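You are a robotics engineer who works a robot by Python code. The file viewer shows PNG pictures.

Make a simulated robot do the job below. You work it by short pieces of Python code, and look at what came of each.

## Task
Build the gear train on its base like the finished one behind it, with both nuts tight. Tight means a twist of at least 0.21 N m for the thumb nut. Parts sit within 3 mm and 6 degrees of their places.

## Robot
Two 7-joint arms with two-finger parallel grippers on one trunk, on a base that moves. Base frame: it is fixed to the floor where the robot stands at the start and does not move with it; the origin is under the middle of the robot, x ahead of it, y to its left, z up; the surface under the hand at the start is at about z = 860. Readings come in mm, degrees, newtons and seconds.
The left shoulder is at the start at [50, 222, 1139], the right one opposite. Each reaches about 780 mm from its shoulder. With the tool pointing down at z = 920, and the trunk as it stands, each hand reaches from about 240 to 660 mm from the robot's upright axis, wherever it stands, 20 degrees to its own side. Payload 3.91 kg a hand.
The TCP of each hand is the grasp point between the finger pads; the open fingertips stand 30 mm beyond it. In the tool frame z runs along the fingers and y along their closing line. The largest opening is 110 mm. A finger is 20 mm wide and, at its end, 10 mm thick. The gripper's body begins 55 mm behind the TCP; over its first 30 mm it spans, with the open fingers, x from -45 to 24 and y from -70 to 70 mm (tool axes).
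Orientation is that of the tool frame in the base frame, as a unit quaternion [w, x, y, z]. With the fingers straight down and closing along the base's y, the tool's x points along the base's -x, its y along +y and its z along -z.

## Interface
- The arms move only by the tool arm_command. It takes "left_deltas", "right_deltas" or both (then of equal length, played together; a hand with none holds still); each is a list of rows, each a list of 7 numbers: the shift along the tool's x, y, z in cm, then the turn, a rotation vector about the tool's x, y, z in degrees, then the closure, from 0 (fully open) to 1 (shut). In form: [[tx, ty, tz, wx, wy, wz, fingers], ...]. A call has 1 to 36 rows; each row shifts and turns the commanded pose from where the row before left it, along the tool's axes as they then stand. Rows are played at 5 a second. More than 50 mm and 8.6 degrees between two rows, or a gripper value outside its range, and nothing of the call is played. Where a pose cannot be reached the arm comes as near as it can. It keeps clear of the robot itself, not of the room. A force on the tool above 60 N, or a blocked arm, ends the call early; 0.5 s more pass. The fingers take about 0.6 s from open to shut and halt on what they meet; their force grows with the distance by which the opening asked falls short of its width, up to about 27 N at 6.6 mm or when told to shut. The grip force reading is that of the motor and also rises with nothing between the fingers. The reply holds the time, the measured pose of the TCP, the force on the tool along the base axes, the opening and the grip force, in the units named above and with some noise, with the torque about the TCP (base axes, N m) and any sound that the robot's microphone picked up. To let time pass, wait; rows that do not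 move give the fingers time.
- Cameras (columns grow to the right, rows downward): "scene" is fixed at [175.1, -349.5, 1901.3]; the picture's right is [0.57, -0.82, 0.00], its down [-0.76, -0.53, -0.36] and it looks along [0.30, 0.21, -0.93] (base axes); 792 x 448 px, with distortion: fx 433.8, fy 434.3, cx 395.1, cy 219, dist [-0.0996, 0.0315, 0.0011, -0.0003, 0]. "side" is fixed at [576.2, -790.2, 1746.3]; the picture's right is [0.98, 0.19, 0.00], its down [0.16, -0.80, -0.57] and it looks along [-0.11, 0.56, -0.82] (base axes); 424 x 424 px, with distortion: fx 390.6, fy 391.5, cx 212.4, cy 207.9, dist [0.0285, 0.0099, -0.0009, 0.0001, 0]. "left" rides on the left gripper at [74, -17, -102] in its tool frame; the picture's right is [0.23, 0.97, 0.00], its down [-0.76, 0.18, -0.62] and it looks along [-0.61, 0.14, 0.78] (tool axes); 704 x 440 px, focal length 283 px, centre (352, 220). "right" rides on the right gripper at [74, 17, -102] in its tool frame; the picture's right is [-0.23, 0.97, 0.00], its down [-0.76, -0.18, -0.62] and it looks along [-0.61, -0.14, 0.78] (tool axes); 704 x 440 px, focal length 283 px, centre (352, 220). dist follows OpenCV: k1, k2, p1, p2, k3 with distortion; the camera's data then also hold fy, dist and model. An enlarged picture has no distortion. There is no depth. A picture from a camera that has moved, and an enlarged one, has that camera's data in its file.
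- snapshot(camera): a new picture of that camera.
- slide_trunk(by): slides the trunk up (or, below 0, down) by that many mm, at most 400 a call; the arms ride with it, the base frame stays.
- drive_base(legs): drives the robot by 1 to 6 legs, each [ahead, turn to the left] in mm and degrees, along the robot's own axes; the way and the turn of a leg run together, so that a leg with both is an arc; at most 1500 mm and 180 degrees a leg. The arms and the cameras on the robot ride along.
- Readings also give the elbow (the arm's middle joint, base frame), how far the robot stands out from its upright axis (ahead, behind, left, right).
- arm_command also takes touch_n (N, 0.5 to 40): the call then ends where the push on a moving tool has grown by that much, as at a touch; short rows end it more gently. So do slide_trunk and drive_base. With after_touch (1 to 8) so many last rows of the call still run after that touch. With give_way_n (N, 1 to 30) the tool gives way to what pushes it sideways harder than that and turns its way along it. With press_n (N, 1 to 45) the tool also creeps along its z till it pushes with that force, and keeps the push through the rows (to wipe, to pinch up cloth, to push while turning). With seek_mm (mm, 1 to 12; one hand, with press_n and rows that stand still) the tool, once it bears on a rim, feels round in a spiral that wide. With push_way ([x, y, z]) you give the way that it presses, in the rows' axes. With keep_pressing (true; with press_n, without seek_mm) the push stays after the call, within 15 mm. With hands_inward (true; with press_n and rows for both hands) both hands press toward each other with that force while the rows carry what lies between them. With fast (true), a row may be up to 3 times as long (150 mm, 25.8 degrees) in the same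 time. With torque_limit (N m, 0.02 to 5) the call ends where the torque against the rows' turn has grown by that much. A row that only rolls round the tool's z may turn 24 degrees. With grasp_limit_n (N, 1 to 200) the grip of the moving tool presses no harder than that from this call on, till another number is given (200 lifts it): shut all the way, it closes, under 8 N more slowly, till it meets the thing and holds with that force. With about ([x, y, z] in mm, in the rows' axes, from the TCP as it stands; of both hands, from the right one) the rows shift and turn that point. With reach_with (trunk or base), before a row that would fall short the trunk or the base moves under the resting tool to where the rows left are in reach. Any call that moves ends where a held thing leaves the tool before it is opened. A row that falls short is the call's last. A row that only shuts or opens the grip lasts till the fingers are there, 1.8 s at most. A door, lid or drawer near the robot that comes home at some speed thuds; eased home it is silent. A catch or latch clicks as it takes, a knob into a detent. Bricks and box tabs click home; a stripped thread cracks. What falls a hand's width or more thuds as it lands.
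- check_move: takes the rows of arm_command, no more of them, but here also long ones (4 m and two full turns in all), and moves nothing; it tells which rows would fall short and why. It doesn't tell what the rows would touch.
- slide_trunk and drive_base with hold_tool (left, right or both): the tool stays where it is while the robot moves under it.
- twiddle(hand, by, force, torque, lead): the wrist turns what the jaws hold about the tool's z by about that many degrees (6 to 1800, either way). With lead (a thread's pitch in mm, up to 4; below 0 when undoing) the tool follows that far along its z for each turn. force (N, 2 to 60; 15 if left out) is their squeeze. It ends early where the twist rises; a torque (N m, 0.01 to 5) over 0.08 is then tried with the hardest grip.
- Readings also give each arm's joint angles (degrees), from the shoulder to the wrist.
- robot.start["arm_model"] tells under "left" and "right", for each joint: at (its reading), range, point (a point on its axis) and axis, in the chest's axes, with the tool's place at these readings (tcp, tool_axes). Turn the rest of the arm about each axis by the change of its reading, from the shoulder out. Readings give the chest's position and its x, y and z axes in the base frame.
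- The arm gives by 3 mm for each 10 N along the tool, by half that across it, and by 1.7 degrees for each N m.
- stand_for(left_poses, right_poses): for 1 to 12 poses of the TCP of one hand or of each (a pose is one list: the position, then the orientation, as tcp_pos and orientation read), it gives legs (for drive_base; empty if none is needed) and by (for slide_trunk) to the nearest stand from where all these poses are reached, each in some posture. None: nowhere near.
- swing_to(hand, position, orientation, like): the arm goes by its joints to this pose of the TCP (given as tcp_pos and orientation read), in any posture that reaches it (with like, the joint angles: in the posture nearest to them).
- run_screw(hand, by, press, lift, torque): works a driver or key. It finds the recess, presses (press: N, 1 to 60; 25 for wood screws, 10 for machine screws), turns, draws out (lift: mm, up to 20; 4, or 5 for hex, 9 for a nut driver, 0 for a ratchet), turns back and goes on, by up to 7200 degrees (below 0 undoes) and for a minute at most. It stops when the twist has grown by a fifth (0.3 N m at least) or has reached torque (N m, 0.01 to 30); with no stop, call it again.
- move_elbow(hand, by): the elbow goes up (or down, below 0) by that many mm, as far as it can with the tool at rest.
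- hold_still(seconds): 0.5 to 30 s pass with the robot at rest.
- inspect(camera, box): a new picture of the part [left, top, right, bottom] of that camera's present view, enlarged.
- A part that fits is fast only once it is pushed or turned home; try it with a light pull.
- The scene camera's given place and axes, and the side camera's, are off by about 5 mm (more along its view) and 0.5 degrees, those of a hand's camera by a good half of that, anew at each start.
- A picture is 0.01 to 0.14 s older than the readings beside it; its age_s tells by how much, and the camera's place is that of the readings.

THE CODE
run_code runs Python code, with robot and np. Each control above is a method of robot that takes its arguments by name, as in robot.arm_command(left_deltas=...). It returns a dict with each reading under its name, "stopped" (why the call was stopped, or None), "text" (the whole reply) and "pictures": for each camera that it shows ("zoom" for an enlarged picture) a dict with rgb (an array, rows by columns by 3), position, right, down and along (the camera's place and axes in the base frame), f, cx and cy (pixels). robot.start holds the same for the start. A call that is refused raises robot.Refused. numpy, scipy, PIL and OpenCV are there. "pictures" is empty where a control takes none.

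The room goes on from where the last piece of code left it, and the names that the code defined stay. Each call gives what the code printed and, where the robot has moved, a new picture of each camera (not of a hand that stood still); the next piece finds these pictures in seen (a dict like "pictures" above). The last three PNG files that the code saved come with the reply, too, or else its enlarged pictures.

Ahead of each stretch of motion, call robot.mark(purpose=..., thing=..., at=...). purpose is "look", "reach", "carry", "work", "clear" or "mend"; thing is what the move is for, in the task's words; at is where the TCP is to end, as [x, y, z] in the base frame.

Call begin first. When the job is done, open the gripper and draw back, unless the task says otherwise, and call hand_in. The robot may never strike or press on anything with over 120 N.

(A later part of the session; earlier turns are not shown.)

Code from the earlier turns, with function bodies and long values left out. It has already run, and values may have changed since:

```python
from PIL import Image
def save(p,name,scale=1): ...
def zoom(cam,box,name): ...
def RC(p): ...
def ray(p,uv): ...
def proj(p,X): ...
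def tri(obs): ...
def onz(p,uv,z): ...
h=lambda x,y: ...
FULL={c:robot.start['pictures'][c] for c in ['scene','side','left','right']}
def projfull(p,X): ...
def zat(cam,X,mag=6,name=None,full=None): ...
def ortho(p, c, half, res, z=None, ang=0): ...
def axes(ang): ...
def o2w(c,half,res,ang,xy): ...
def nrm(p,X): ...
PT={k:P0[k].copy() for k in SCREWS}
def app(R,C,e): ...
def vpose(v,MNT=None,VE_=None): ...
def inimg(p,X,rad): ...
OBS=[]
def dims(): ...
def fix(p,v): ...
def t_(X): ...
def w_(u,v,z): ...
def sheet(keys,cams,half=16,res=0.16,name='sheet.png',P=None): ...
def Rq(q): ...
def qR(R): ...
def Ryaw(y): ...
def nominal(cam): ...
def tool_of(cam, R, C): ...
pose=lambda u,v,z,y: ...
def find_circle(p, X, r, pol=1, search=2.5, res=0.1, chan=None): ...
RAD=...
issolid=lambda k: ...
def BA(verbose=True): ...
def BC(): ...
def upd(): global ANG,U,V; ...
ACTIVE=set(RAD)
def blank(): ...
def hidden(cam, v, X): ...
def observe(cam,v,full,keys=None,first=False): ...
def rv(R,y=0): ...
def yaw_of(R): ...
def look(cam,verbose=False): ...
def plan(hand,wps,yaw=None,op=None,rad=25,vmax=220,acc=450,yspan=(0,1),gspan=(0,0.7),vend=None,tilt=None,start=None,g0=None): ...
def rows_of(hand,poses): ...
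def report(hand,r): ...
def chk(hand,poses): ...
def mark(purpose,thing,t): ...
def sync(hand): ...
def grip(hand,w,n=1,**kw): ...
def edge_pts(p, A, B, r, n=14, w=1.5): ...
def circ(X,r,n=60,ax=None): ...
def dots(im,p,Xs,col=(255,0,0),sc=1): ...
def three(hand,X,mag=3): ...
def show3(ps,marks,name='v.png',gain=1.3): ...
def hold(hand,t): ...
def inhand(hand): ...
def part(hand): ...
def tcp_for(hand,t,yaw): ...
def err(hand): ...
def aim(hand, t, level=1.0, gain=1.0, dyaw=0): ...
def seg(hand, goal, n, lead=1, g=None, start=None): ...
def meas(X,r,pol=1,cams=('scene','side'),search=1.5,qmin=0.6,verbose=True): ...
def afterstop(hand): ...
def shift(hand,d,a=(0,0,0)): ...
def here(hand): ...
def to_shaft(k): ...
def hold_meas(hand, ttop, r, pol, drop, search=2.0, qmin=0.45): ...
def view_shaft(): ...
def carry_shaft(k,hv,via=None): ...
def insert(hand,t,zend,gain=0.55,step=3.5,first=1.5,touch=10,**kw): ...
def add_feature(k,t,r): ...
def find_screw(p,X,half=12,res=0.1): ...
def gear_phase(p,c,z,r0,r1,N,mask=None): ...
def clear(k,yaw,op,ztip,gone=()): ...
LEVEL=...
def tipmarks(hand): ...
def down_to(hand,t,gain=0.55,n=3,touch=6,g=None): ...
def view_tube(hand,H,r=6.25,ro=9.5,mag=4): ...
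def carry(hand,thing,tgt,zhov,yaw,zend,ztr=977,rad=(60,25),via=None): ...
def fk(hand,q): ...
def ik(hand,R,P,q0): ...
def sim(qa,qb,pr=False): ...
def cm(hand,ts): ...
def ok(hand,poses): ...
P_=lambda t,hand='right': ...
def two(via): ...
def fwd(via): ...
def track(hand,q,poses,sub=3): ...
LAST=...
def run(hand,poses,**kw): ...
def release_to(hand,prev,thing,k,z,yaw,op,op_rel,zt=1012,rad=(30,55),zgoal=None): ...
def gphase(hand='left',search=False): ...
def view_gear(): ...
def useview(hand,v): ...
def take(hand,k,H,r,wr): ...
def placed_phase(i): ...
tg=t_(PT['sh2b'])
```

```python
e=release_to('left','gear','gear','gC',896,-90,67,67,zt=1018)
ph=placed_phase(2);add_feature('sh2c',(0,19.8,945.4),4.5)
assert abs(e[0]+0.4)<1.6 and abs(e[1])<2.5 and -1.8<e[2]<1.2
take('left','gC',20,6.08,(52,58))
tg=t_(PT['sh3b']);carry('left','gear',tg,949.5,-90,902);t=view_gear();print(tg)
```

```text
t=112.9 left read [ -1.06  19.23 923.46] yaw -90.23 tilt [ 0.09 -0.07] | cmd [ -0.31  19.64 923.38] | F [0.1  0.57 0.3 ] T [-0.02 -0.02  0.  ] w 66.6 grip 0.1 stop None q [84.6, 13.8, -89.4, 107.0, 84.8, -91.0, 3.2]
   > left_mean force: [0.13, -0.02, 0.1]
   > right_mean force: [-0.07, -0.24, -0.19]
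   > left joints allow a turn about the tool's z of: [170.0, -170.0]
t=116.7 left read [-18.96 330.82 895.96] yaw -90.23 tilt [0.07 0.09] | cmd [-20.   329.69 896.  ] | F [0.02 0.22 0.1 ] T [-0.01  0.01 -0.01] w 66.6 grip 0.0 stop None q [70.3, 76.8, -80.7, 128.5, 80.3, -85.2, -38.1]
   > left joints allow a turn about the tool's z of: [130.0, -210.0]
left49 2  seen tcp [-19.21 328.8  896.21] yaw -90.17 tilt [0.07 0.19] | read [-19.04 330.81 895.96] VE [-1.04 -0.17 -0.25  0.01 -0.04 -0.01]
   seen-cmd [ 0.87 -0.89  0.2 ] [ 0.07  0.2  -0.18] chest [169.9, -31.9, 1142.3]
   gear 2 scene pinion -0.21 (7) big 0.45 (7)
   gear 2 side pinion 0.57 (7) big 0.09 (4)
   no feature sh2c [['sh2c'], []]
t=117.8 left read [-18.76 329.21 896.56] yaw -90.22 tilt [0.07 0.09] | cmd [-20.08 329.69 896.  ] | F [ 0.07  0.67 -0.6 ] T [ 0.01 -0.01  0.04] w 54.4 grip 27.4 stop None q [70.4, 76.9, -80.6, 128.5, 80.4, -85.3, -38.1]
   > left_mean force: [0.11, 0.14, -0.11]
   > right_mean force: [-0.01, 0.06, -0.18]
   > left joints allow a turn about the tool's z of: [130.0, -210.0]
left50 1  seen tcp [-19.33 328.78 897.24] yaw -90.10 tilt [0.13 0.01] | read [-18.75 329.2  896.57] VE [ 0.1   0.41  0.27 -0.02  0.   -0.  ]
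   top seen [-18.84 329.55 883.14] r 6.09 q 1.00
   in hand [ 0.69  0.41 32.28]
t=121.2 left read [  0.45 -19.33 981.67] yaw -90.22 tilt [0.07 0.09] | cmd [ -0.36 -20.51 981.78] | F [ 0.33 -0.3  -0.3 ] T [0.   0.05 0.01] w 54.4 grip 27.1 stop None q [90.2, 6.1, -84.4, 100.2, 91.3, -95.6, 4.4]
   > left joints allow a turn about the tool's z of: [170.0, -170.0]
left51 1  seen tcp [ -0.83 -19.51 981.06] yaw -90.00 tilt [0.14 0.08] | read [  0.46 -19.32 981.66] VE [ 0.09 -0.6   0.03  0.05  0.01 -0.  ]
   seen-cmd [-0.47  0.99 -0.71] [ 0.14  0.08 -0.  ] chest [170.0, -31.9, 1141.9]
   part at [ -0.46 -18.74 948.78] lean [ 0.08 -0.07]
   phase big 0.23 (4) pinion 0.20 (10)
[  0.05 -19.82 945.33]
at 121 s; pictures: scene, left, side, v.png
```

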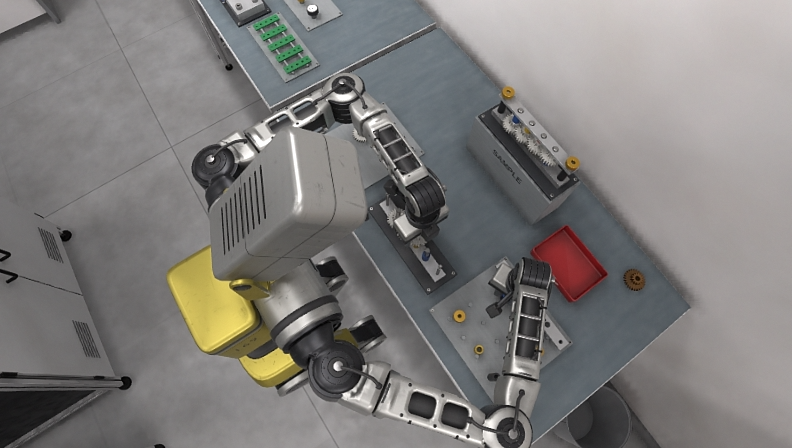

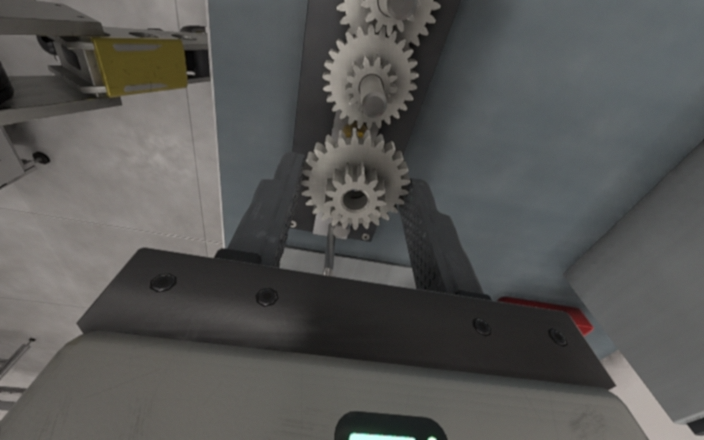

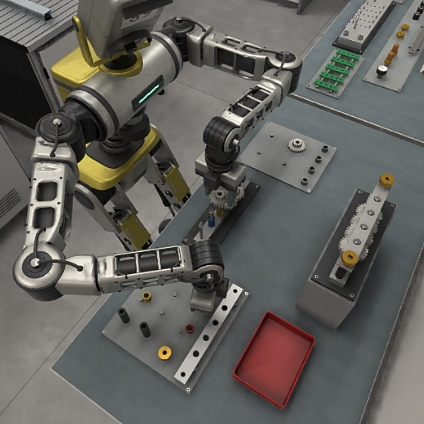

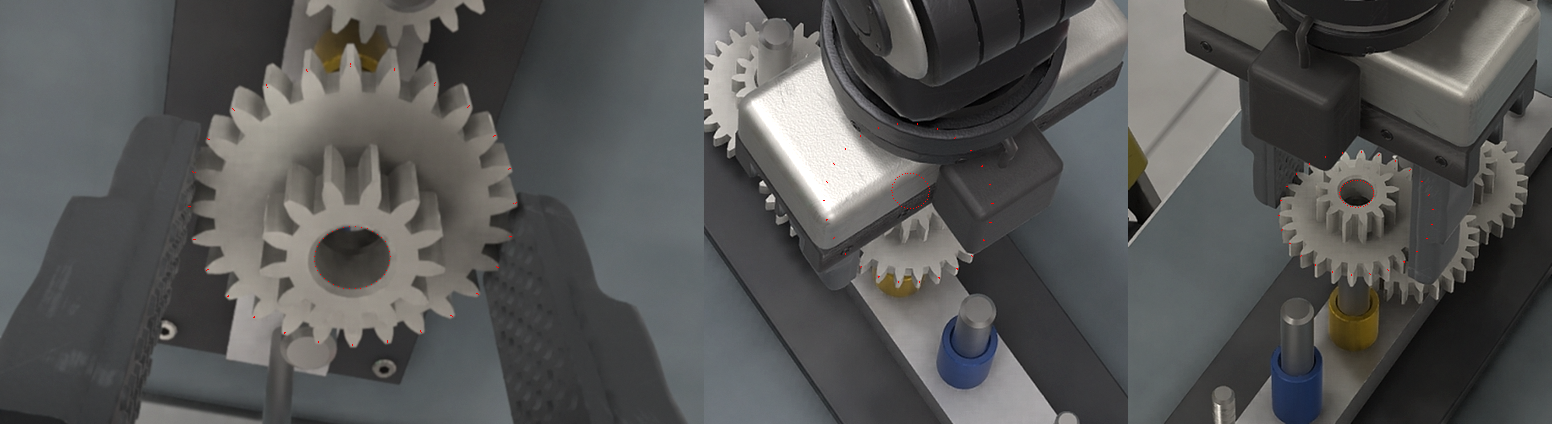

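```python
ACTIVE.discard('sh3b')
t=insert('left',(0,-19.7),901.4,step=5,touch=8);t=view_gear()
```

```text
part at [ -0.46 -18.74 948.78] lean [ 0.08 -0.07]
t=123.8 left read [ -1.22 -19.42 933.06] yaw -90.22 tilt [0.16 0.03] | cmd [ -0.12 -21.01 934.38] | F [-0.12 -0.26 -0.7 ] T [ 0.04 -0.03  0.01] w 54.4 grip 26.5 stop None q [85.6, 6.1, -88.7, 100.2, 85.9, -91.7, 4.1]
   > left joints allow a turn about the tool's z of: [170.0, -170.0]
left52 0  seen tcp [ -1.56 -19.88 934.48] yaw -90.15 tilt [0.18 0.14] | read [ -1.22 -19.42 933.06] VE [-0. -0. -0.  0.  0. -0.]
   seen-cmd [-1.43  1.13  0.1 ] [ 0.22  0.19 -0.15] chest [170.0, -31.9, 1141.9]
   part at [ -1.22 -19.09 902.2 ] lean [ 0.14 -0.11]
   part at [ -1.22 -19.09 902.2 ] lean [ 0.14 -0.11]
   phase big 0.07 (2) pinion -0.37 (4)
at 124 s; pictures: scene, left, side, v.png
```

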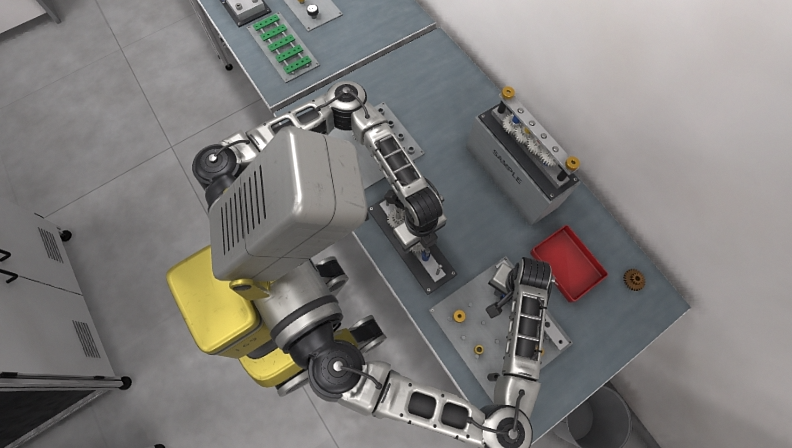

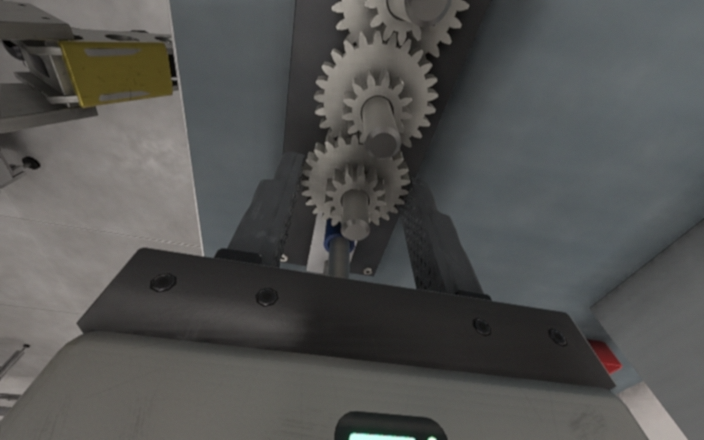

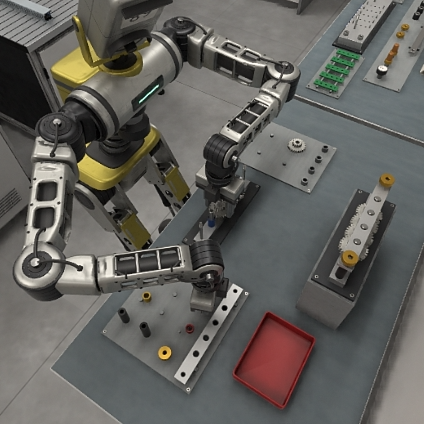

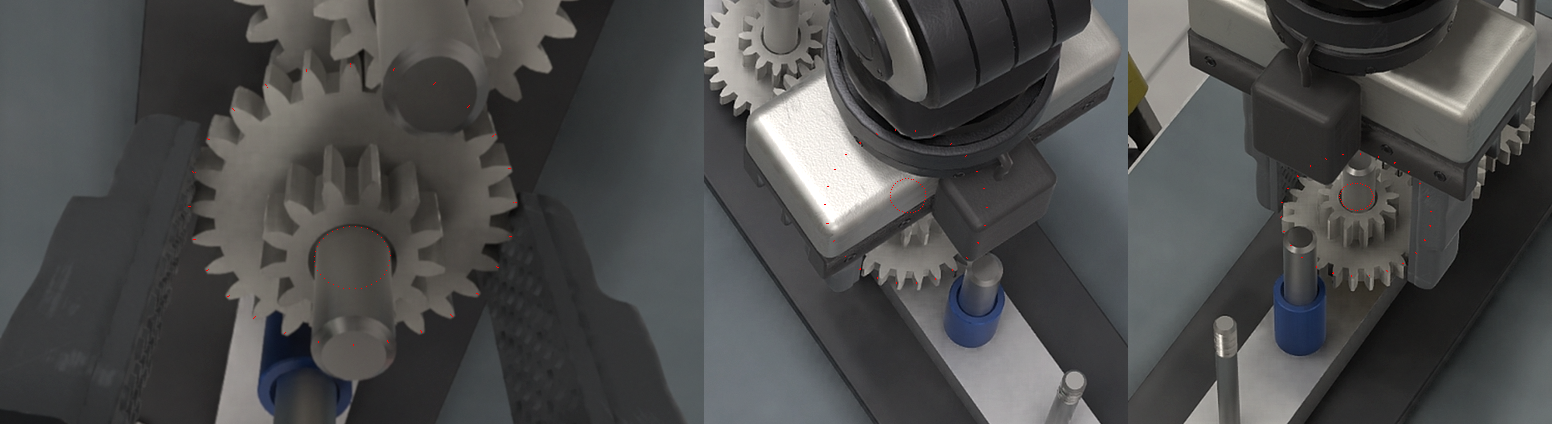

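```python
e=release_to('left','gear','gear','gD',896,-90,67,67,zt=1018)
ph=placed_phase(3);add_feature('sh3c',(0,-19.8,945.4),4.5);add_feature('sh2c',(0,19.8,945.4),4.5)
assert abs(e[0]+0.4)<1.8 and abs(e[1])<2.5 and -1.8<e[2]<1.2
take('left','gD',20,6.08,(52,58))
tg=t_(PT['sh4b']);carry('left','gear',tg,949.5,-90,912);t=view_gear();print(tg)
```

```text
t=124.4 left read [ -1.25 -19.33 932.96] yaw -90.22 tilt [0.16 0.03] | cmd [ -0.12 -21.01 934.38] | F [ 0.74 -0.26  0.1 ] T [ 0.    0.   -0.01] w 66.8 grip 0.0 stop None q [85.6, 6.1, -88.7, 100.2, 85.9, -91.7, 4.1]
   > left_mean force: [-0.01, -0.08, -0.13]
   > right_mean force: [-0.22, -0.03, 0.07]
   > left joints allow a turn about the tool's z of: [170.0, -170.0]
t=128.5 left read [ 67.07 330.97 896.36] yaw -90.22 tilt [0.16 0.03] | cmd [ 64.9 329.7 896. ] | F [ 0.05 -1.26 -0.7 ] T [-0.03 -0.   -0.02] w 66.8 grip 0.1 stop None q [77.5, 64.7, -84.4, 109.0, 83.0, -86.5, -45.6]
   > left joints allow a turn about the tool's z of: [120.0, -220.0]
left53 2  seen tcp [ 66.25 330.42 895.95] yaw -90.14 tilt [0.17 0.06] | read [ 67.07 330.97 896.37] VE [-0.05  0.19 -0.5  -0.    0.01 -0.  ]
   seen-cmd [ 1.35  0.72 -0.06] [ 0.17  0.06 -0.14] chest [170.4, -32.2, 1137.2]
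   gear 3 scene pinion -0.59 (8) big 0.06 (7)
   gear 3 side pinion -0.15 (7) big -0.11 (5)
   no feature sh3c [['sh3c'], []]
   no feature sh2c [['sh2c'], []]
t=129.4 left read [ 66.52 331.3  896.27] yaw -90.22 tilt [0.22 0.12] | cmd [ 64.9  329.7  896.01] | F [-0.1   0.82 -0.2 ] T [ 0.04 -0.03 -0.01] w 54.5 grip 26.9 stop None q [77.5, 64.8, -84.4, 109.0, 83.1, -86.6, -45.7]
   > left_mean force: [-0.34, 0.49, 0.02]
   > right_mean force: [-0.26, 0.15, -0.07]
   > left joints allow a turn about the tool's z of: [120.0, -220.0]
left54 1  seen tcp [ 65.74 330.67 895.8 ] yaw -90.08 tilt [0.13 0.19] | read [ 66.51 331.31 896.26] VE [-0.17 -0.32  0.04  0.01 -0.01 -0.01]
   top seen [ 66.62 329.15 883.14] r 6.09 q 1.00
   in hand [-1.36  0.39 32.01]
t=133.1 left read [ -0.17 -58.68 981.36] yaw -90.22 tilt [ 0.09 -0.07] | cmd [ -0.39 -58.21 981.51] | F [ 1.02 -0.15 -0.7 ] T [0.02 0.01 0.02] w 54.5 grip 27.1 stop None q [89.7, -1.6, -84.1, 92.3, 89.9, -96.0, 4.1]
   > left joints allow a turn about the tool's z of: [170.0, -170.0]
left55 2  seen tcp [ -0.31 -59.47 980.72] yaw -90.01 tilt [ 0.11 -0.03] | read [ -0.15 -58.67 981.35] VE [ 0.39 -0.27 -0.35 -0.02  0.06  0.03]
   seen-cmd [ 0.07 -1.26 -0.79] [ 0.11 -0.03 -0.02] chest [169.6, -31.6, 1141.9]
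   part at [  0.09 -60.76 948.72] lean [-0.03  0.05]
   phase big 0.13 (5) pinion 0.23 (10)
[ -0.01 -59.57 945.47]
at 133 s; pictures: scene, left, side, v.png
```

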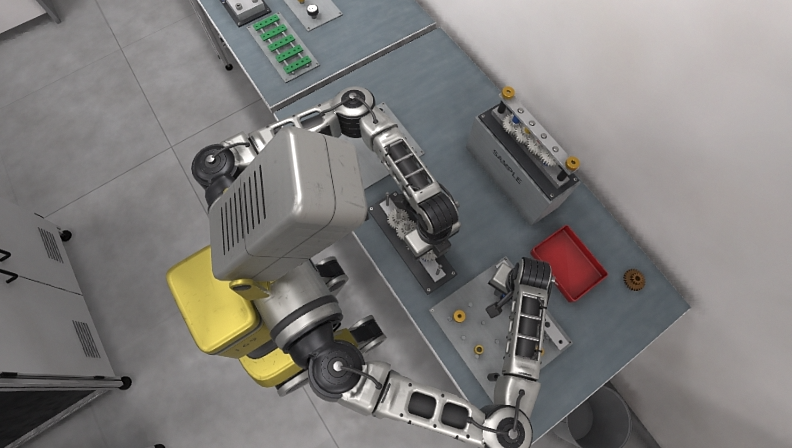

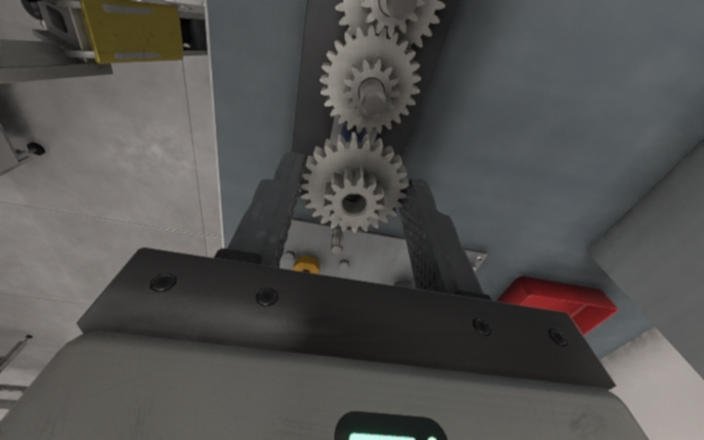

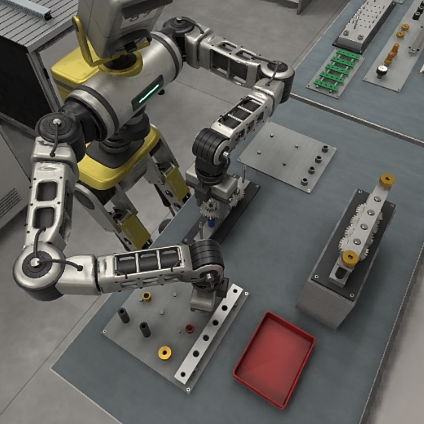

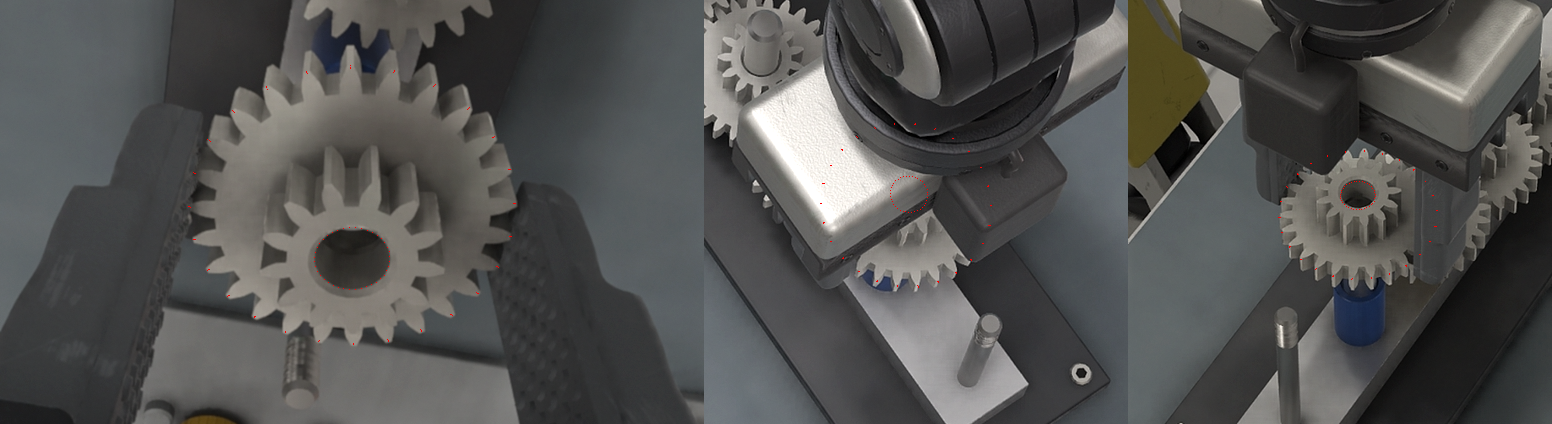

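```python
ACTIVE.discard('sh4b')
t=insert('left',(0,-59.55),911.3,step=5,touch=8)
assert t[2]<914 and not LAST['stopped']
c=here('left');mark('clear','gear',(0,330,1020));grip('left',67)
run('left',plan('left',[(c[0],c[1],1020),(0,330,1020)],yaw=-90,rad=30))
for i in(1,2,3,4):placed_phase(i)
def overview(name='v.png',z=915,mag=4):
    a=zat('scene',w_(0,0,z),mag)['rgb'];b=zat('side',w_(0,0,z),mag*1.05)['rgb'];Image.fromarray(np.hstack([a[11:435,120:672],b])).resize((1464,636),Image.LANCZOS).save(name)
overview()
```

```text
part at [  0.09 -60.76 948.72] lean [-0.03  0.05]
t=135.2 left read [ -0.44 -57.07 943.95] yaw -90.22 tilt [0.07 0.09] | cmd [ -0.42 -57.55 944.08] | F [0.43 0.27 0.7 ] T [-0.03  0.01  0.02] w 54.5 grip 26.7 stop None q [86.0, -1.1, -87.4, 93.0, 86.2, -93.0, 4.1]
   > left joints allow a turn about the tool's z of: [170.0, -170.0]
left56 2  seen tcp [ -1.08 -58.04 943.75] yaw -90.06 tilt [0.06 0.05] | read [ -0.41 -57.07 943.94] VE [ 1.15  0.16  0.   -0.03  0.05  0.07]
   seen-cmd [-0.69 -0.49 -0.33] [ 0.03  0.03 -0.06] chest [169.6, -31.5, 1142.0]
   part at [ -0.72 -59.36 911.77] lean [0.05 0.1 ]
t=136.1 left read [ -0.05 -56.61 943.84] yaw -90.22 tilt [0.07 0.09] | cmd [ -0.39 -57.55 944.07] | F [-0.72  0.48  0.2 ] T [-0.03  0.02  0.  ] w 66.7 grip 0.1 stop None q [85.9, -1.1, -87.4, 93.0, 86.1, -93.0, 4.0]
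   > left_mean force: [-0.08, 0.16, -0.1]
   > right_mean force: [-0.09, 0.18, -0.28]
   > left joints allow a turn about the tool's z of: [170.0, -170.0]
t=139.4 left read [   0.86  330.76 1021.24] yaw -90.22 tilt [0.07 0.09] | cmd [   0.  330. 1020.] | F [ 0.49 -0.46 -0.2 ] T [-0.01  0.02  0.03] w 66.7 grip 0.0 stop None q [88.0, 73.0, -72.4, 123.2, 98.3, -103.5, -38.7]
   > left joints allow a turn about the tool's z of: [130.0, -210.0]
   gear 1 scene pinion 0.29 (7) big 0.60 (6)
   gear 1 side pinion -0.03 (5) big 0.04 (3)
   gear 2 scene pinion 0.26 (7) big 0.49 (6)
   gear 2 side pinion 0.48 (6) big -0.10 (4)
   gear 3 scene pinion 0.02 (6) big 0.07 (6)
   gear 3 side pinion -0.50 (6) big -0.17 (4)
   gear 4 scene pinion -1.68 (7) big -0.71 (7)
   gear 4 side pinion -1.12 (7) big -0.84 (5)
at 139 s; pictures: scene, left, side, v.png
```

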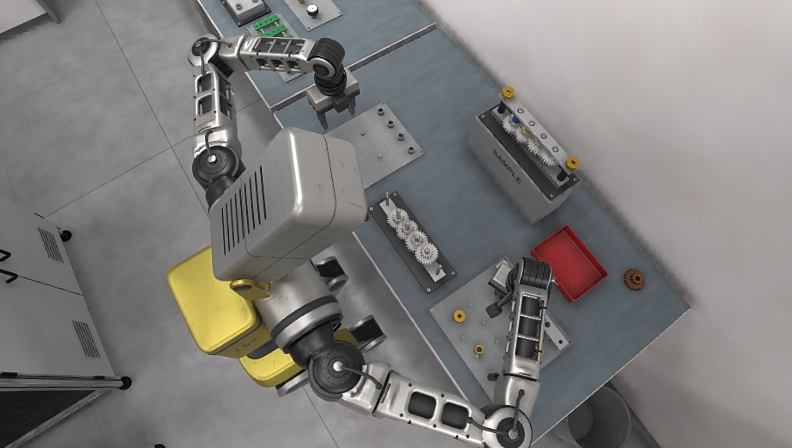

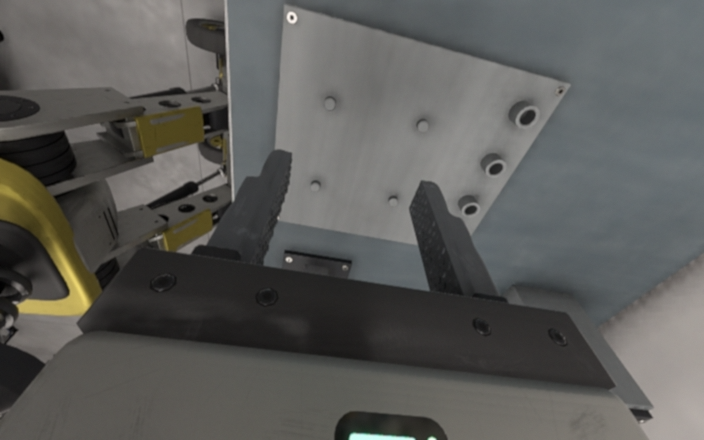

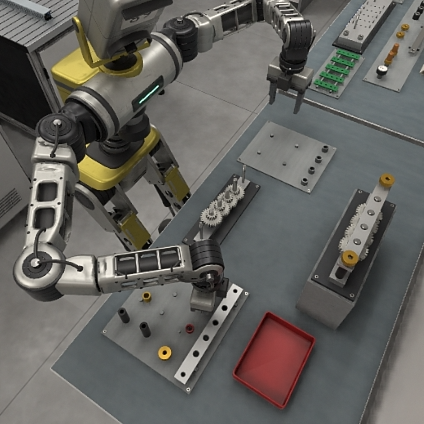

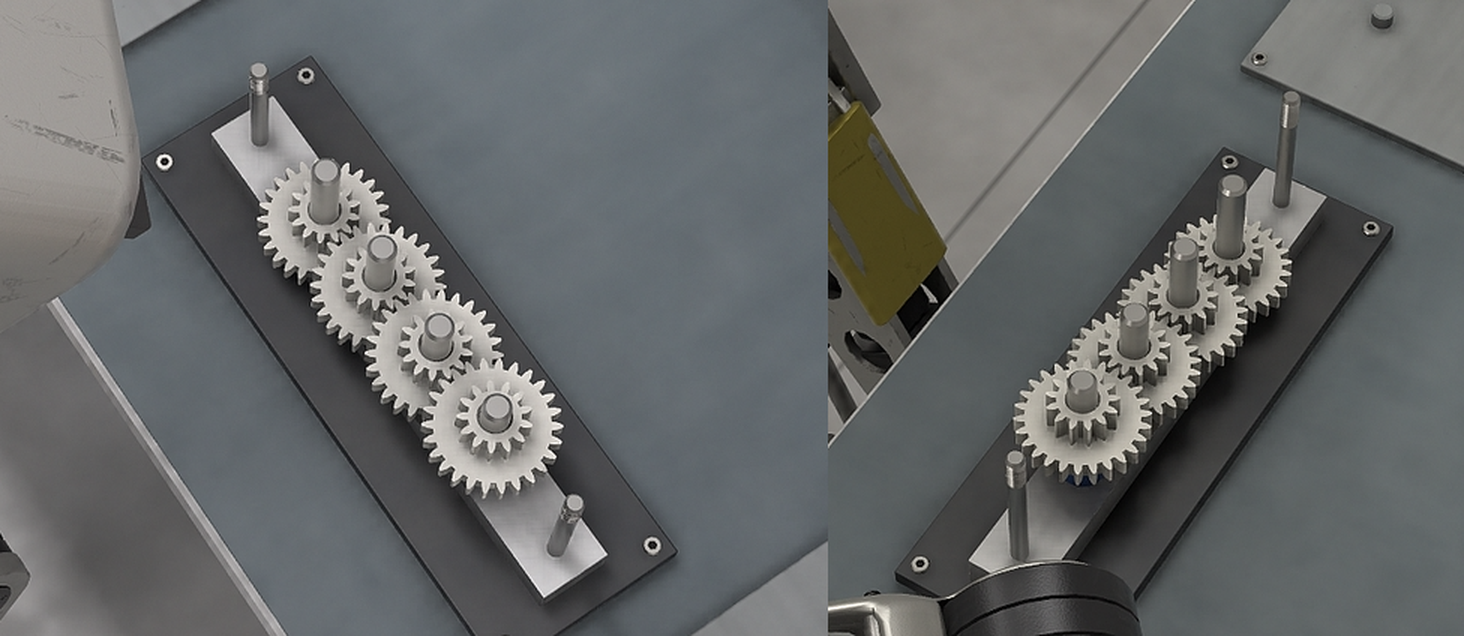

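```python
def add_feature(k,t,r):
    PT[k]=w_(*t);RAD[k]=r;ACTIVE.add(k)
    got=[observe(c,c,FULL[c],[k]) for c in('scene','side')]
    if any(got) and k.startswith('sh'):
        if not any('sh1' in g for g in LEVEL): LEVEL.append(['sh1','sh2','sh3'])
        [g for g in LEVEL if 'sh1' in g][0].append(k)
    if all(got) or (any(got) and k.startswith('sh')): BA(False);print('   feature',k,t_(PT[k]))
    else:
        OBS[:]=[o for o in OBS if o[1]!=k];ACTIVE.discard(k);print('   no feature',k,got)
for k,vv in(('sh2c',19.8),('sh3c',-19.8),('sh4c',-59.4)):add_feature(k,(0,vv,945.4),4.5)
look('right');err('right');shift('right',(0.4,0.2,-0.6))
mark('reach','blue spacer',here('right'))
take('right','blueB',30,6.25,(16,20))
tg=t_(PT['sh1b']);carry('right','blue spacer',tg,949.5,65,902);t=view_tube('right',30);print(tg)
```

```text
feature sh2c [  0.01  19.76 945.33]
   feature sh3c [  0.06 -19.8  945.33]
   feature sh4c [ -0.18 -59.19 945.33]
right57 3  seen tcp [ 104.08 -243.44  901.44] yaw 20.22 tilt [0.06 0.01] | read [ 104.73 -243.08  901.03] VE [ 0.26 -1.31 -0.93  0.06 -0.    0.01]
   seen-cmd [ 1.01  1.2  -1.47] [0.06 0.01 0.23] chest [169.7, -32.1, 1138.9]
t=139.9 right read [ 104.82 -243.04  901.03] yaw 20.37 tilt [ 0.04 -0.11] | cmd [ 103.46 -244.44  902.31] | F [-0.31 -0.87 -0.6 ] T [0.02 0.01 0.03] w 17.2 grip 27.5 stop None q [78.5, 56.3, -83.8, 99.5, 83.2, -87.7, 22.2]
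   > left_mean force: [0.43, 0.19, -0.2]
   > right_mean force: [0.15, -0.07, -0.32]
   > right joints allow a turn about the tool's z of: [150.0, -190.0]
right58 2  seen tcp [ 104.17 -243.45  901.46] yaw 20.22 tilt [0.08 0.  ] | read [ 104.76 -243.04  901.02] VE [ 0.18 -1.19 -0.86  0.06  0.02  0.02]
   top seen [ 102.92 -244.06  893.29] r 6.24 q 0.89
   in hand [ 1.41 -0.15 37.37]
t=143.3 right read [ -2.03  60.72 988.22] yaw 65.26 tilt [ 0.16 -0.17] | cmd [  0.31  60.58 986.87] | F [ 0.81 -0.44  0.4 ] T [-0.03 -0.01 -0.04] w 17.2 grip 27.2 stop None q [89.3, 11.1, -81.4, 105.2, 91.4, -98.2, 28.3]
   > right joints allow a turn about the tool's z of: [140.0, -200.0]
right59 3  seen tcp [ -0.55  59.44 988.13] yaw 65.11 tilt [ 0.18 -0.02] | read [ -2.05  60.72 988.21] VE [ 0.9  -0.52 -0.05  0.05  0.07 -0.03]
   seen-cmd [-0.83 -1.14  1.27] [ 0.18 -0.02  0.11] chest [168.4, -31.5, 1136.4]
   part at [ -1.01  58.22 950.75] lean [-0.01 -0.16]
[ -0.15  59.24 945.47]
at 143 s; pictures: scene, right, side, v.png
```

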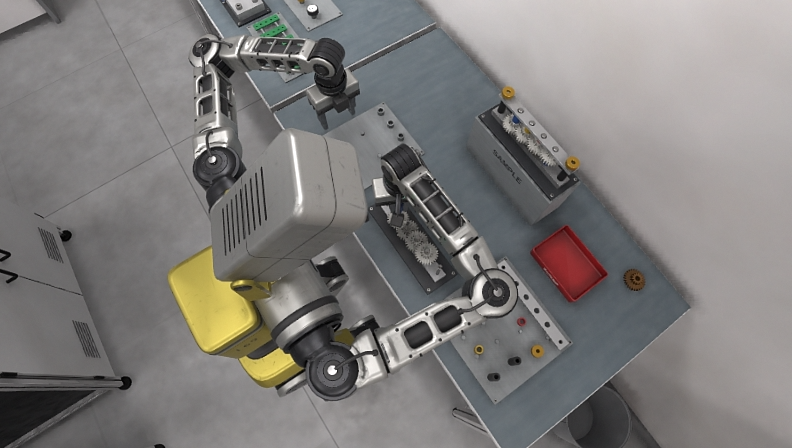

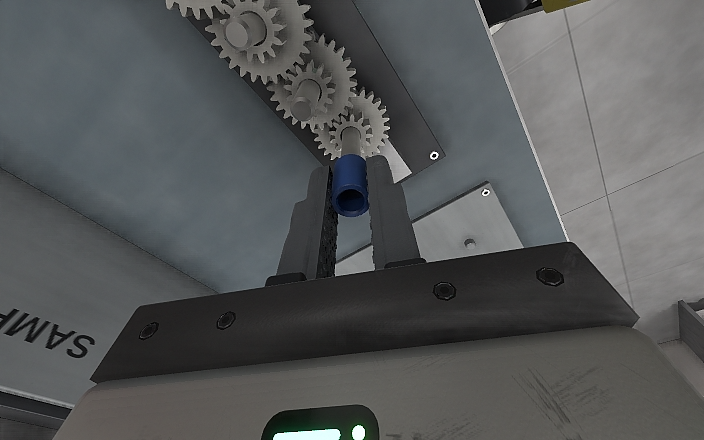

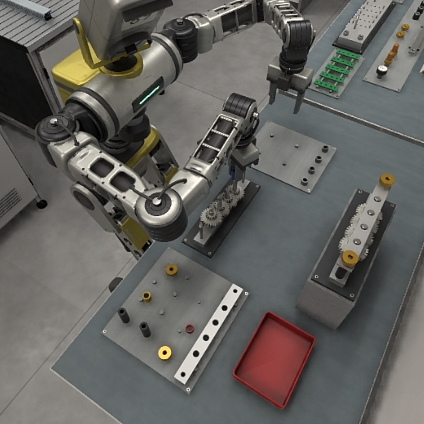

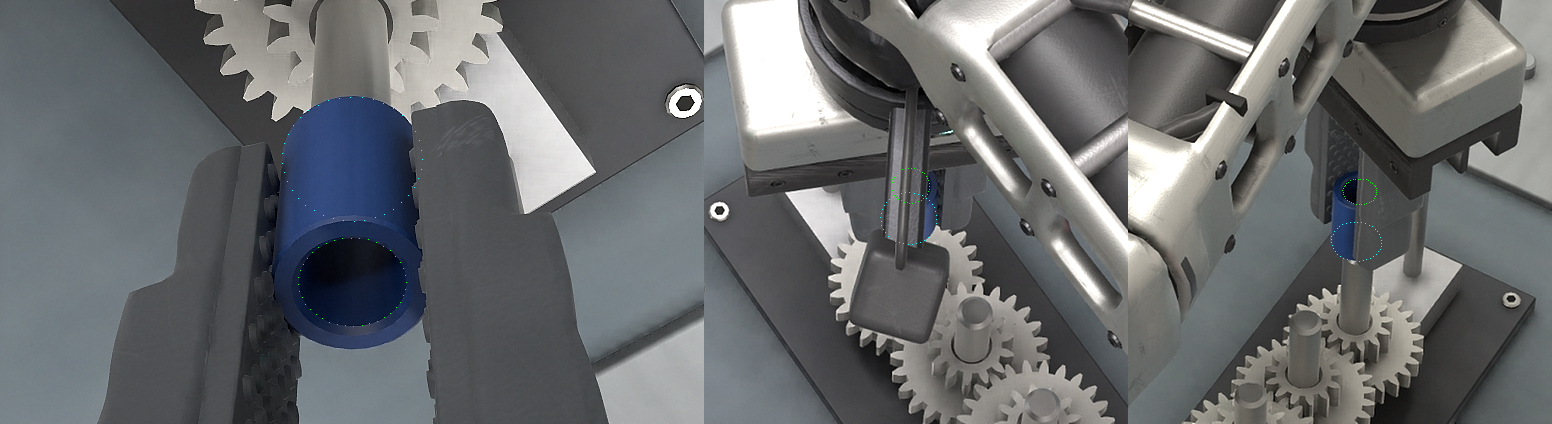

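```python
ACTIVE.discard('sh1b')
t=insert('right',(-0.05,59.3),901.2,step=5,touch=8,gain=0.7,first=2.5)
c=here('right')
def trip(k,z,yaw,vv,yaw2=65):
    s=t_(PT[k]);return [P_((s[0],s[1],1012,yaw)),P_((s[0],s[1],z,yaw)),P_((s[0],s[1],1012,yaw)),P_((0,vv,1012,yaw2))]
for k,z,yaw,vv in[('yelB',900,65,20),('redB',896,30,-20),('postB',915,65,108),('postA',915,65,-108)]:
    ps=[P_((c[0],c[1],1012,65))]+trip(k,z,yaw,vv);print(k,ok('right',ps),track('right',LAST['right_joint angles'],ps)[[1,2,3,4],:3].round(0).tolist())
blank()
```

```text
part at [ -1.01  58.22 950.75] lean [-0.01 -0.16]
t=145.8 right read [ -0.14  61.87 938.71] yaw 65.27 tilt [ 0.23 -0.25] | cmd [  0.96  61.38 937.3 ] | F [ 0.83 -0.22  4.1 ] T [0.   0.   0.01] w 17.2 grip 27.2 stop None q [85.0, 11.3, -86.8, 105.4, 85.7, -93.2, 28.0]
   > right joints allow a turn about the tool's z of: [150.0, -200.0]
right60 5  seen tcp [ -0.31  61.24 939.27] yaw 65.15 tilt [ 0.23 -0.17] | read [ -0.13  61.85 938.69] VE [-0.82 -0.46 -0.51  0.03 -0.04 -0.05]
   seen-cmd [-1.28 -0.12  1.99] [ 0.32 -0.17  0.14] chest [169.2, -32.5, 1137.6]
   part at [ -0.69  60.03 901.92] lean [-0.16 -0.21]
yelB True [[86.0, 83.0, -71.0], [73.0, 84.0, -82.0], [86.0, 83.0, -71.0], [91.0, 18.0, -79.0]]
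redB True [[89.0, 63.0, -77.0], [77.0, 64.0, -82.0], [89.0, 63.0, -77.0], [91.0, 26.0, -78.0]]
postB True [[86.0, 81.0, -73.0], [76.0, 82.0, -81.0], [86.0, 81.0, -73.0], [93.0, 2.0, -80.0]]
postA True [[85.0, 92.0, -72.0], [75.0, 94.0, -83.0], [85.0, 92.0, -72.0], [89.0, 44.0, -75.0]]
at 146 s; pictures: scene, right, side, blank.png
```

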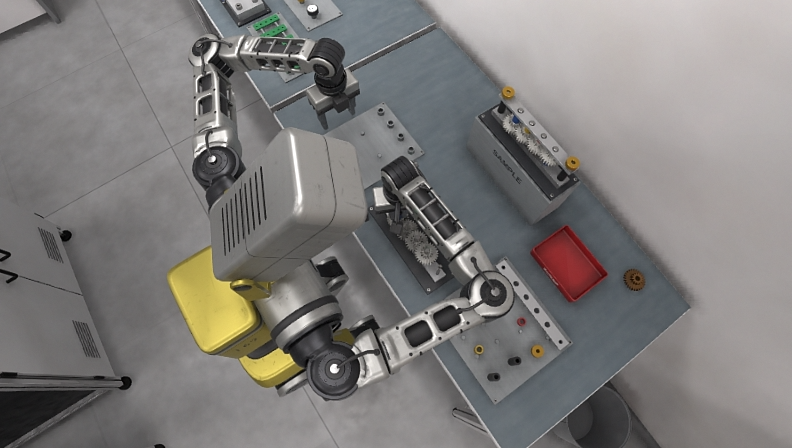

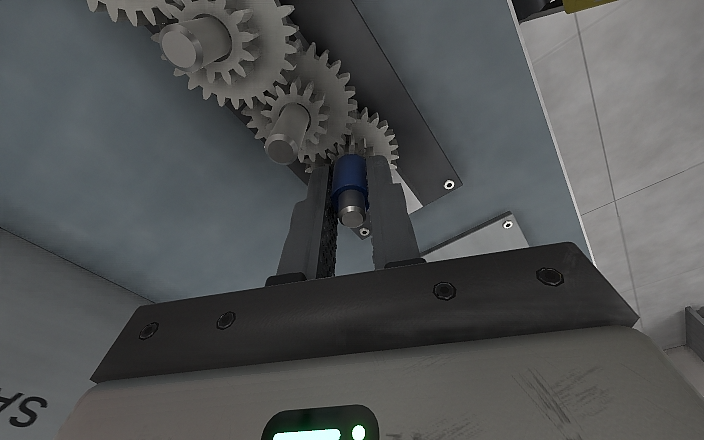

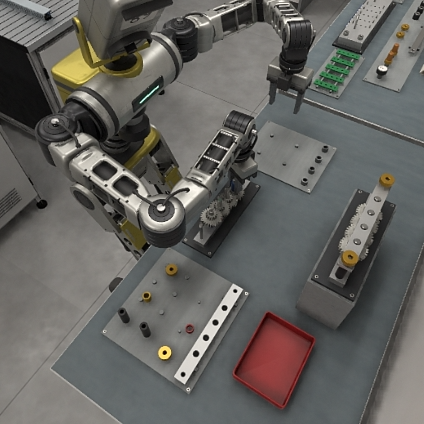

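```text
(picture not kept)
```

```python
shift('right',(-0.6,-0.2,0.5))
e=release_to('right','blue spacer','yellow spacer','yelB',902,65,30,30)
assert np.abs(e).max()<2.3
take('right','yelB',20,6.25,(16,20))
add_feature('sh1c',(0,59.4,945.4),4.5)
tg=t_(PT['sh2c']);carry('right','yellow spacer',tg,949.5,65,912);t=view_tube('right',20);print(tg)
```

```text
t=146.8 right read [ -0.07  61.98 938.59] yaw 65.27 tilt [ 0.07 -0.25] | cmd [  0.37  61.16 937.78] | F [0.68 0.47 0.2 ] T [ 0.01 -0.03 -0.02] w 30.3 grip 0.2 stop None q [85.0, 11.3, -86.8, 105.4, 85.7, -93.2, 28.0]
   > left_mean force: [0.06, -0.27, 0.37]
   > right_mean force: [0.35, -0.27, -0.03]
   > right joints allow a turn about the tool's z of: [150.0, -200.0]
t=150.7 right read [ -22.34 -305.01  899.29] yaw 65.27 tilt [-0.16  0.01] | cmd [ -23.87 -305.95  902.  ] | F [-0.15 -0.16  0.1 ] T [-0.01  0.01 -0.02] w 30.3 grip 0.0 stop None q [69.3, 83.5, -78.5, 125.2, 82.8, -84.1, -23.9]
   > right joints allow a turn about the tool's z of: [190.0, -140.0]
right61 2  seen tcp [ -21.6  -306.29  901.05] yaw 65.09 tilt [-0.15  0.1 ] | read [ -22.34 -305.04  899.25] VE [-0.5  -1.31 -0.31  0.06 -0.01 -0.01]
   seen-cmd [ 2.26 -0.31 -0.9 ] [-0.15  0.1   0.09] chest [168.8, -31.3, 1138.9]
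t=151.3 right read [ -22.34 -305.89  900.55] yaw 65.27 tilt [-0.08  0.08] | cmd [ -23.86 -305.98  901.95] | F [-0.08  0.5   0.  ] T [ 0.06 -0.03 -0.01] w 18.0 grip 26.9 stop None q [69.4, 83.4, -78.5, 125.1, 82.9, -84.2, -24.0]
   > left_mean force: [0.24, -0.12, 0.0]
   > right_mean force: [-0.16, 0.94, 0.95]
   > right joints allow a turn about the tool's z of: [190.0, -140.0]
right62 1  seen tcp [ -21.2  -306.04  901.73] yaw 65.22 tilt [-0.03  0.17] | read [ -22.29 -305.9   900.54] VE [-0.82  0.11 -0.24  0.   -0.02 -0.01]
   top seen [ -21.71 -306.82  883.38] r 6.25 q 0.90
   in hand [ 0.45 -0.13 36.83]
   feature sh1c [  0.21  59.38 945.3 ]
t=154.6 right read [  0.18  22.58 985.74] yaw 65.27 tilt [-0.08  0.08] | cmd [  0.07  20.24 986.33] | F [-0.98  0.06 -0.6 ] T [-0.01  0.03 -0.03] w 18.0 grip 27.1 stop None q [88.8, 18.5, -81.3, 110.8, 91.9, -98.3, 26.5]
   > right joints allow a turn about the tool's z of: [140.0, -190.0]
right63 3  seen tcp [  0.35  20.86 986.02] yaw 65.15 tilt [-0.14  0.16] | read [  0.18  22.56 985.73] VE [-0.19 -0.59 -1.19  0.04  0.06 -0.04]
   seen-cmd [ 0.29  0.64 -0.31] [-0.14  0.16  0.14] chest [170.0, -32.9, 1138.0]
   part at [  0.16  20.29 949.21] lean [ 0.09 -0.02]
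[ -0.    19.77 945.3 ]
at 155 s; pictures: scene, right, side, v.png
```

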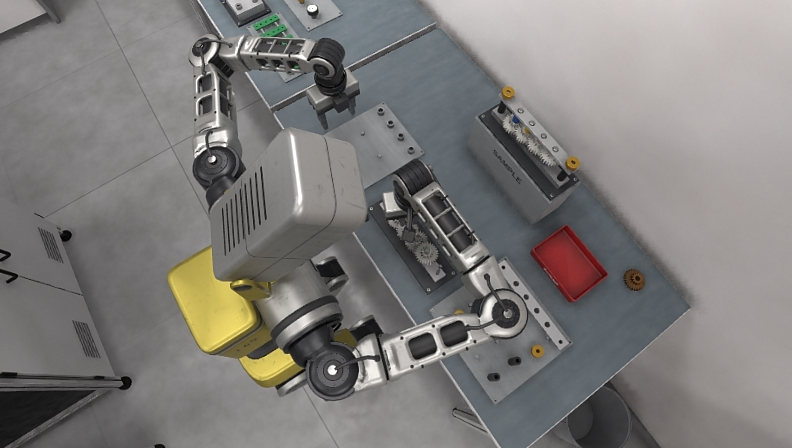

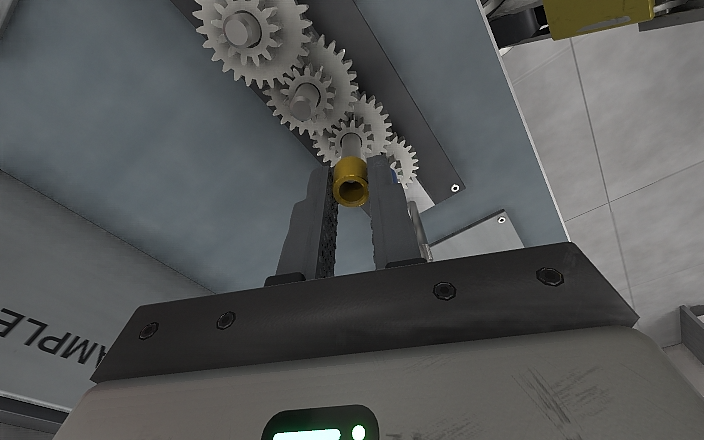

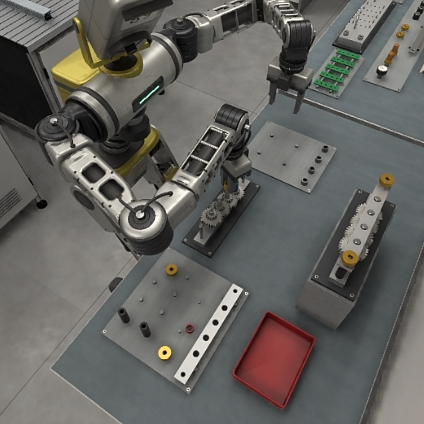

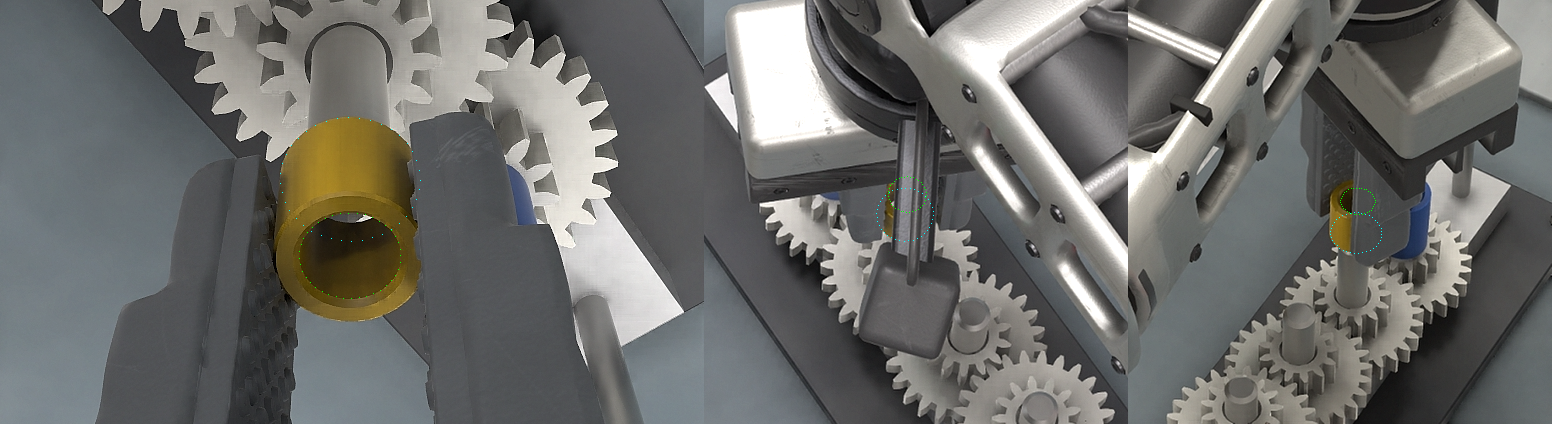

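```python
ACTIVE.discard('sh2c')
t=insert('right',(0,19.8),911.3,step=5,touch=8)
assert t[2]<913.3 and not LAST['stopped']
shift('right',(0.5,0,-0.3))
e=release_to('right','yellow spacer','red spacer','redB',896.5,25,29,29);blank()
```

```text
part at [  0.16  20.29 949.21] lean [ 0.09 -0.02]
t=156.8 right read [ -0.89  21.41 948.13] yaw 65.28 tilt [-0.08  0.08] | cmd [ -0.05  19.95 948.41] | F [ 0.72 -0.48  1.7 ] T [ 0.03 -0.01  0.  ] w 18.0 grip 27.3 stop None q [84.9, 19.0, -84.7, 111.4, 86.9, -95.3, 26.3]
   > right joints allow a turn about the tool's z of: [150.0, -190.0]
right64 3  seen tcp [ -0.27  20.38 948.35] yaw 65.18 tilt [-0.11  0.1 ] | read [ -0.89  21.39 948.11] VE [ 0.17 -0.79  0.09  0.02  0.    0.  ]
   seen-cmd [-0.22  0.44 -0.04] [-0.09  0.16  0.17] chest [169.9, -32.9, 1138.0]
   part at [ -0.43  19.84 911.55] lean [ 0.03 -0.05]
t=157.3 right read [ -0.86  21.3  948.11] yaw 65.28 tilt [-0.08  0.08] | cmd [  0.45  19.94 948.09] | F [-0.11  0.28  0.4 ] T [ 0.01  0.01 -0.02] w 29.4 grip 0.0 stop None q [84.9, 19.0, -84.7, 111.4, 86.9, -95.3, 26.3]
   > left_mean force: [0.22, 0.17, -0.26]
   > right_mean force: [0.05, -0.09, 0.27]
   > right joints allow a turn about the tool's z of: [150.0, -190.0]
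t=161.0 right read [ 101.9  -312.86  894.91] yaw 25.30 tilt [0.21 0.09] | cmd [ 101.31 -313.34  896.5 ] | F [-0.4  -0.36  0.8 ] T [-0.   -0.04  0.01] w 29.3 grip 0.0 stop None q [76.8, 63.6, -82.2, 95.2, 84.0, -86.5, 5.8]
   > right joints allow a turn about the tool's z of: [160.0, -170.0]
right65 2  seen tcp [ 103.06 -313.19  895.86] yaw 25.01 tilt [0.19 0.19] | read [ 101.91 -312.86  894.88] VE [ 0.29 -0.7   1.14  0.01  0.02  0.02]
   seen-cmd [ 1.74  0.15 -0.61] [0.19 0.19 0.01] chest [169.8, -32.8, 1137.7]
at 161 s; pictures: scene, right, side, blank.png
```

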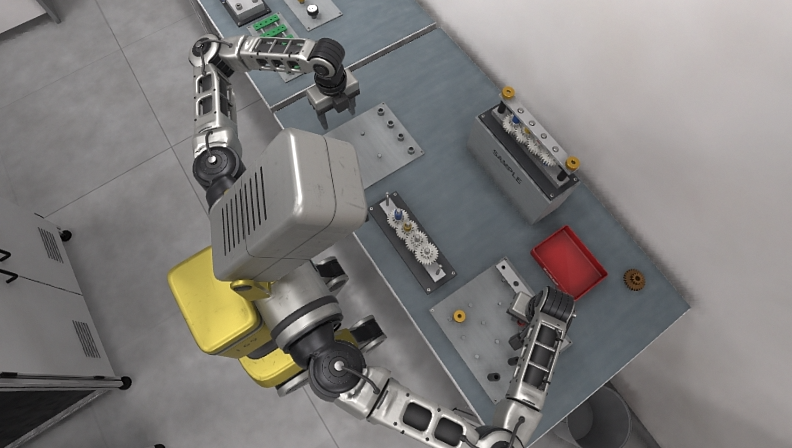

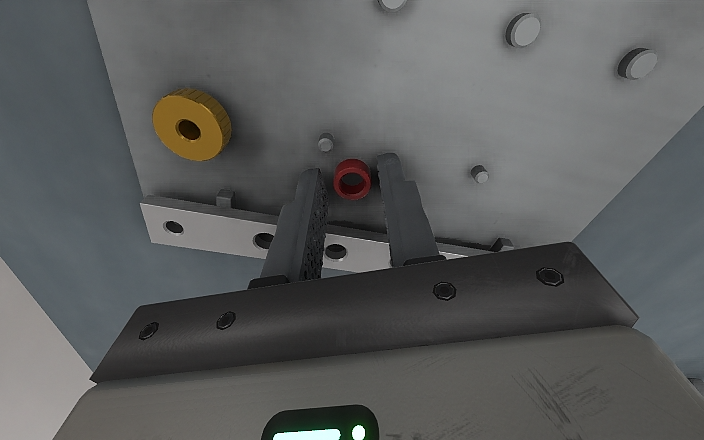

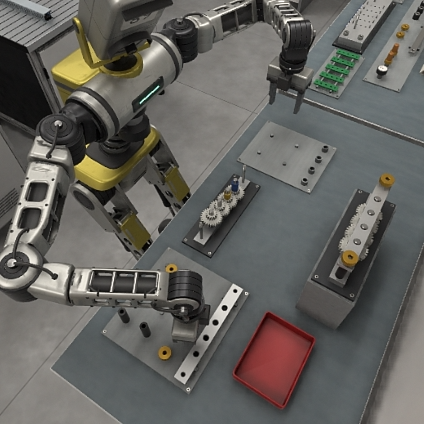

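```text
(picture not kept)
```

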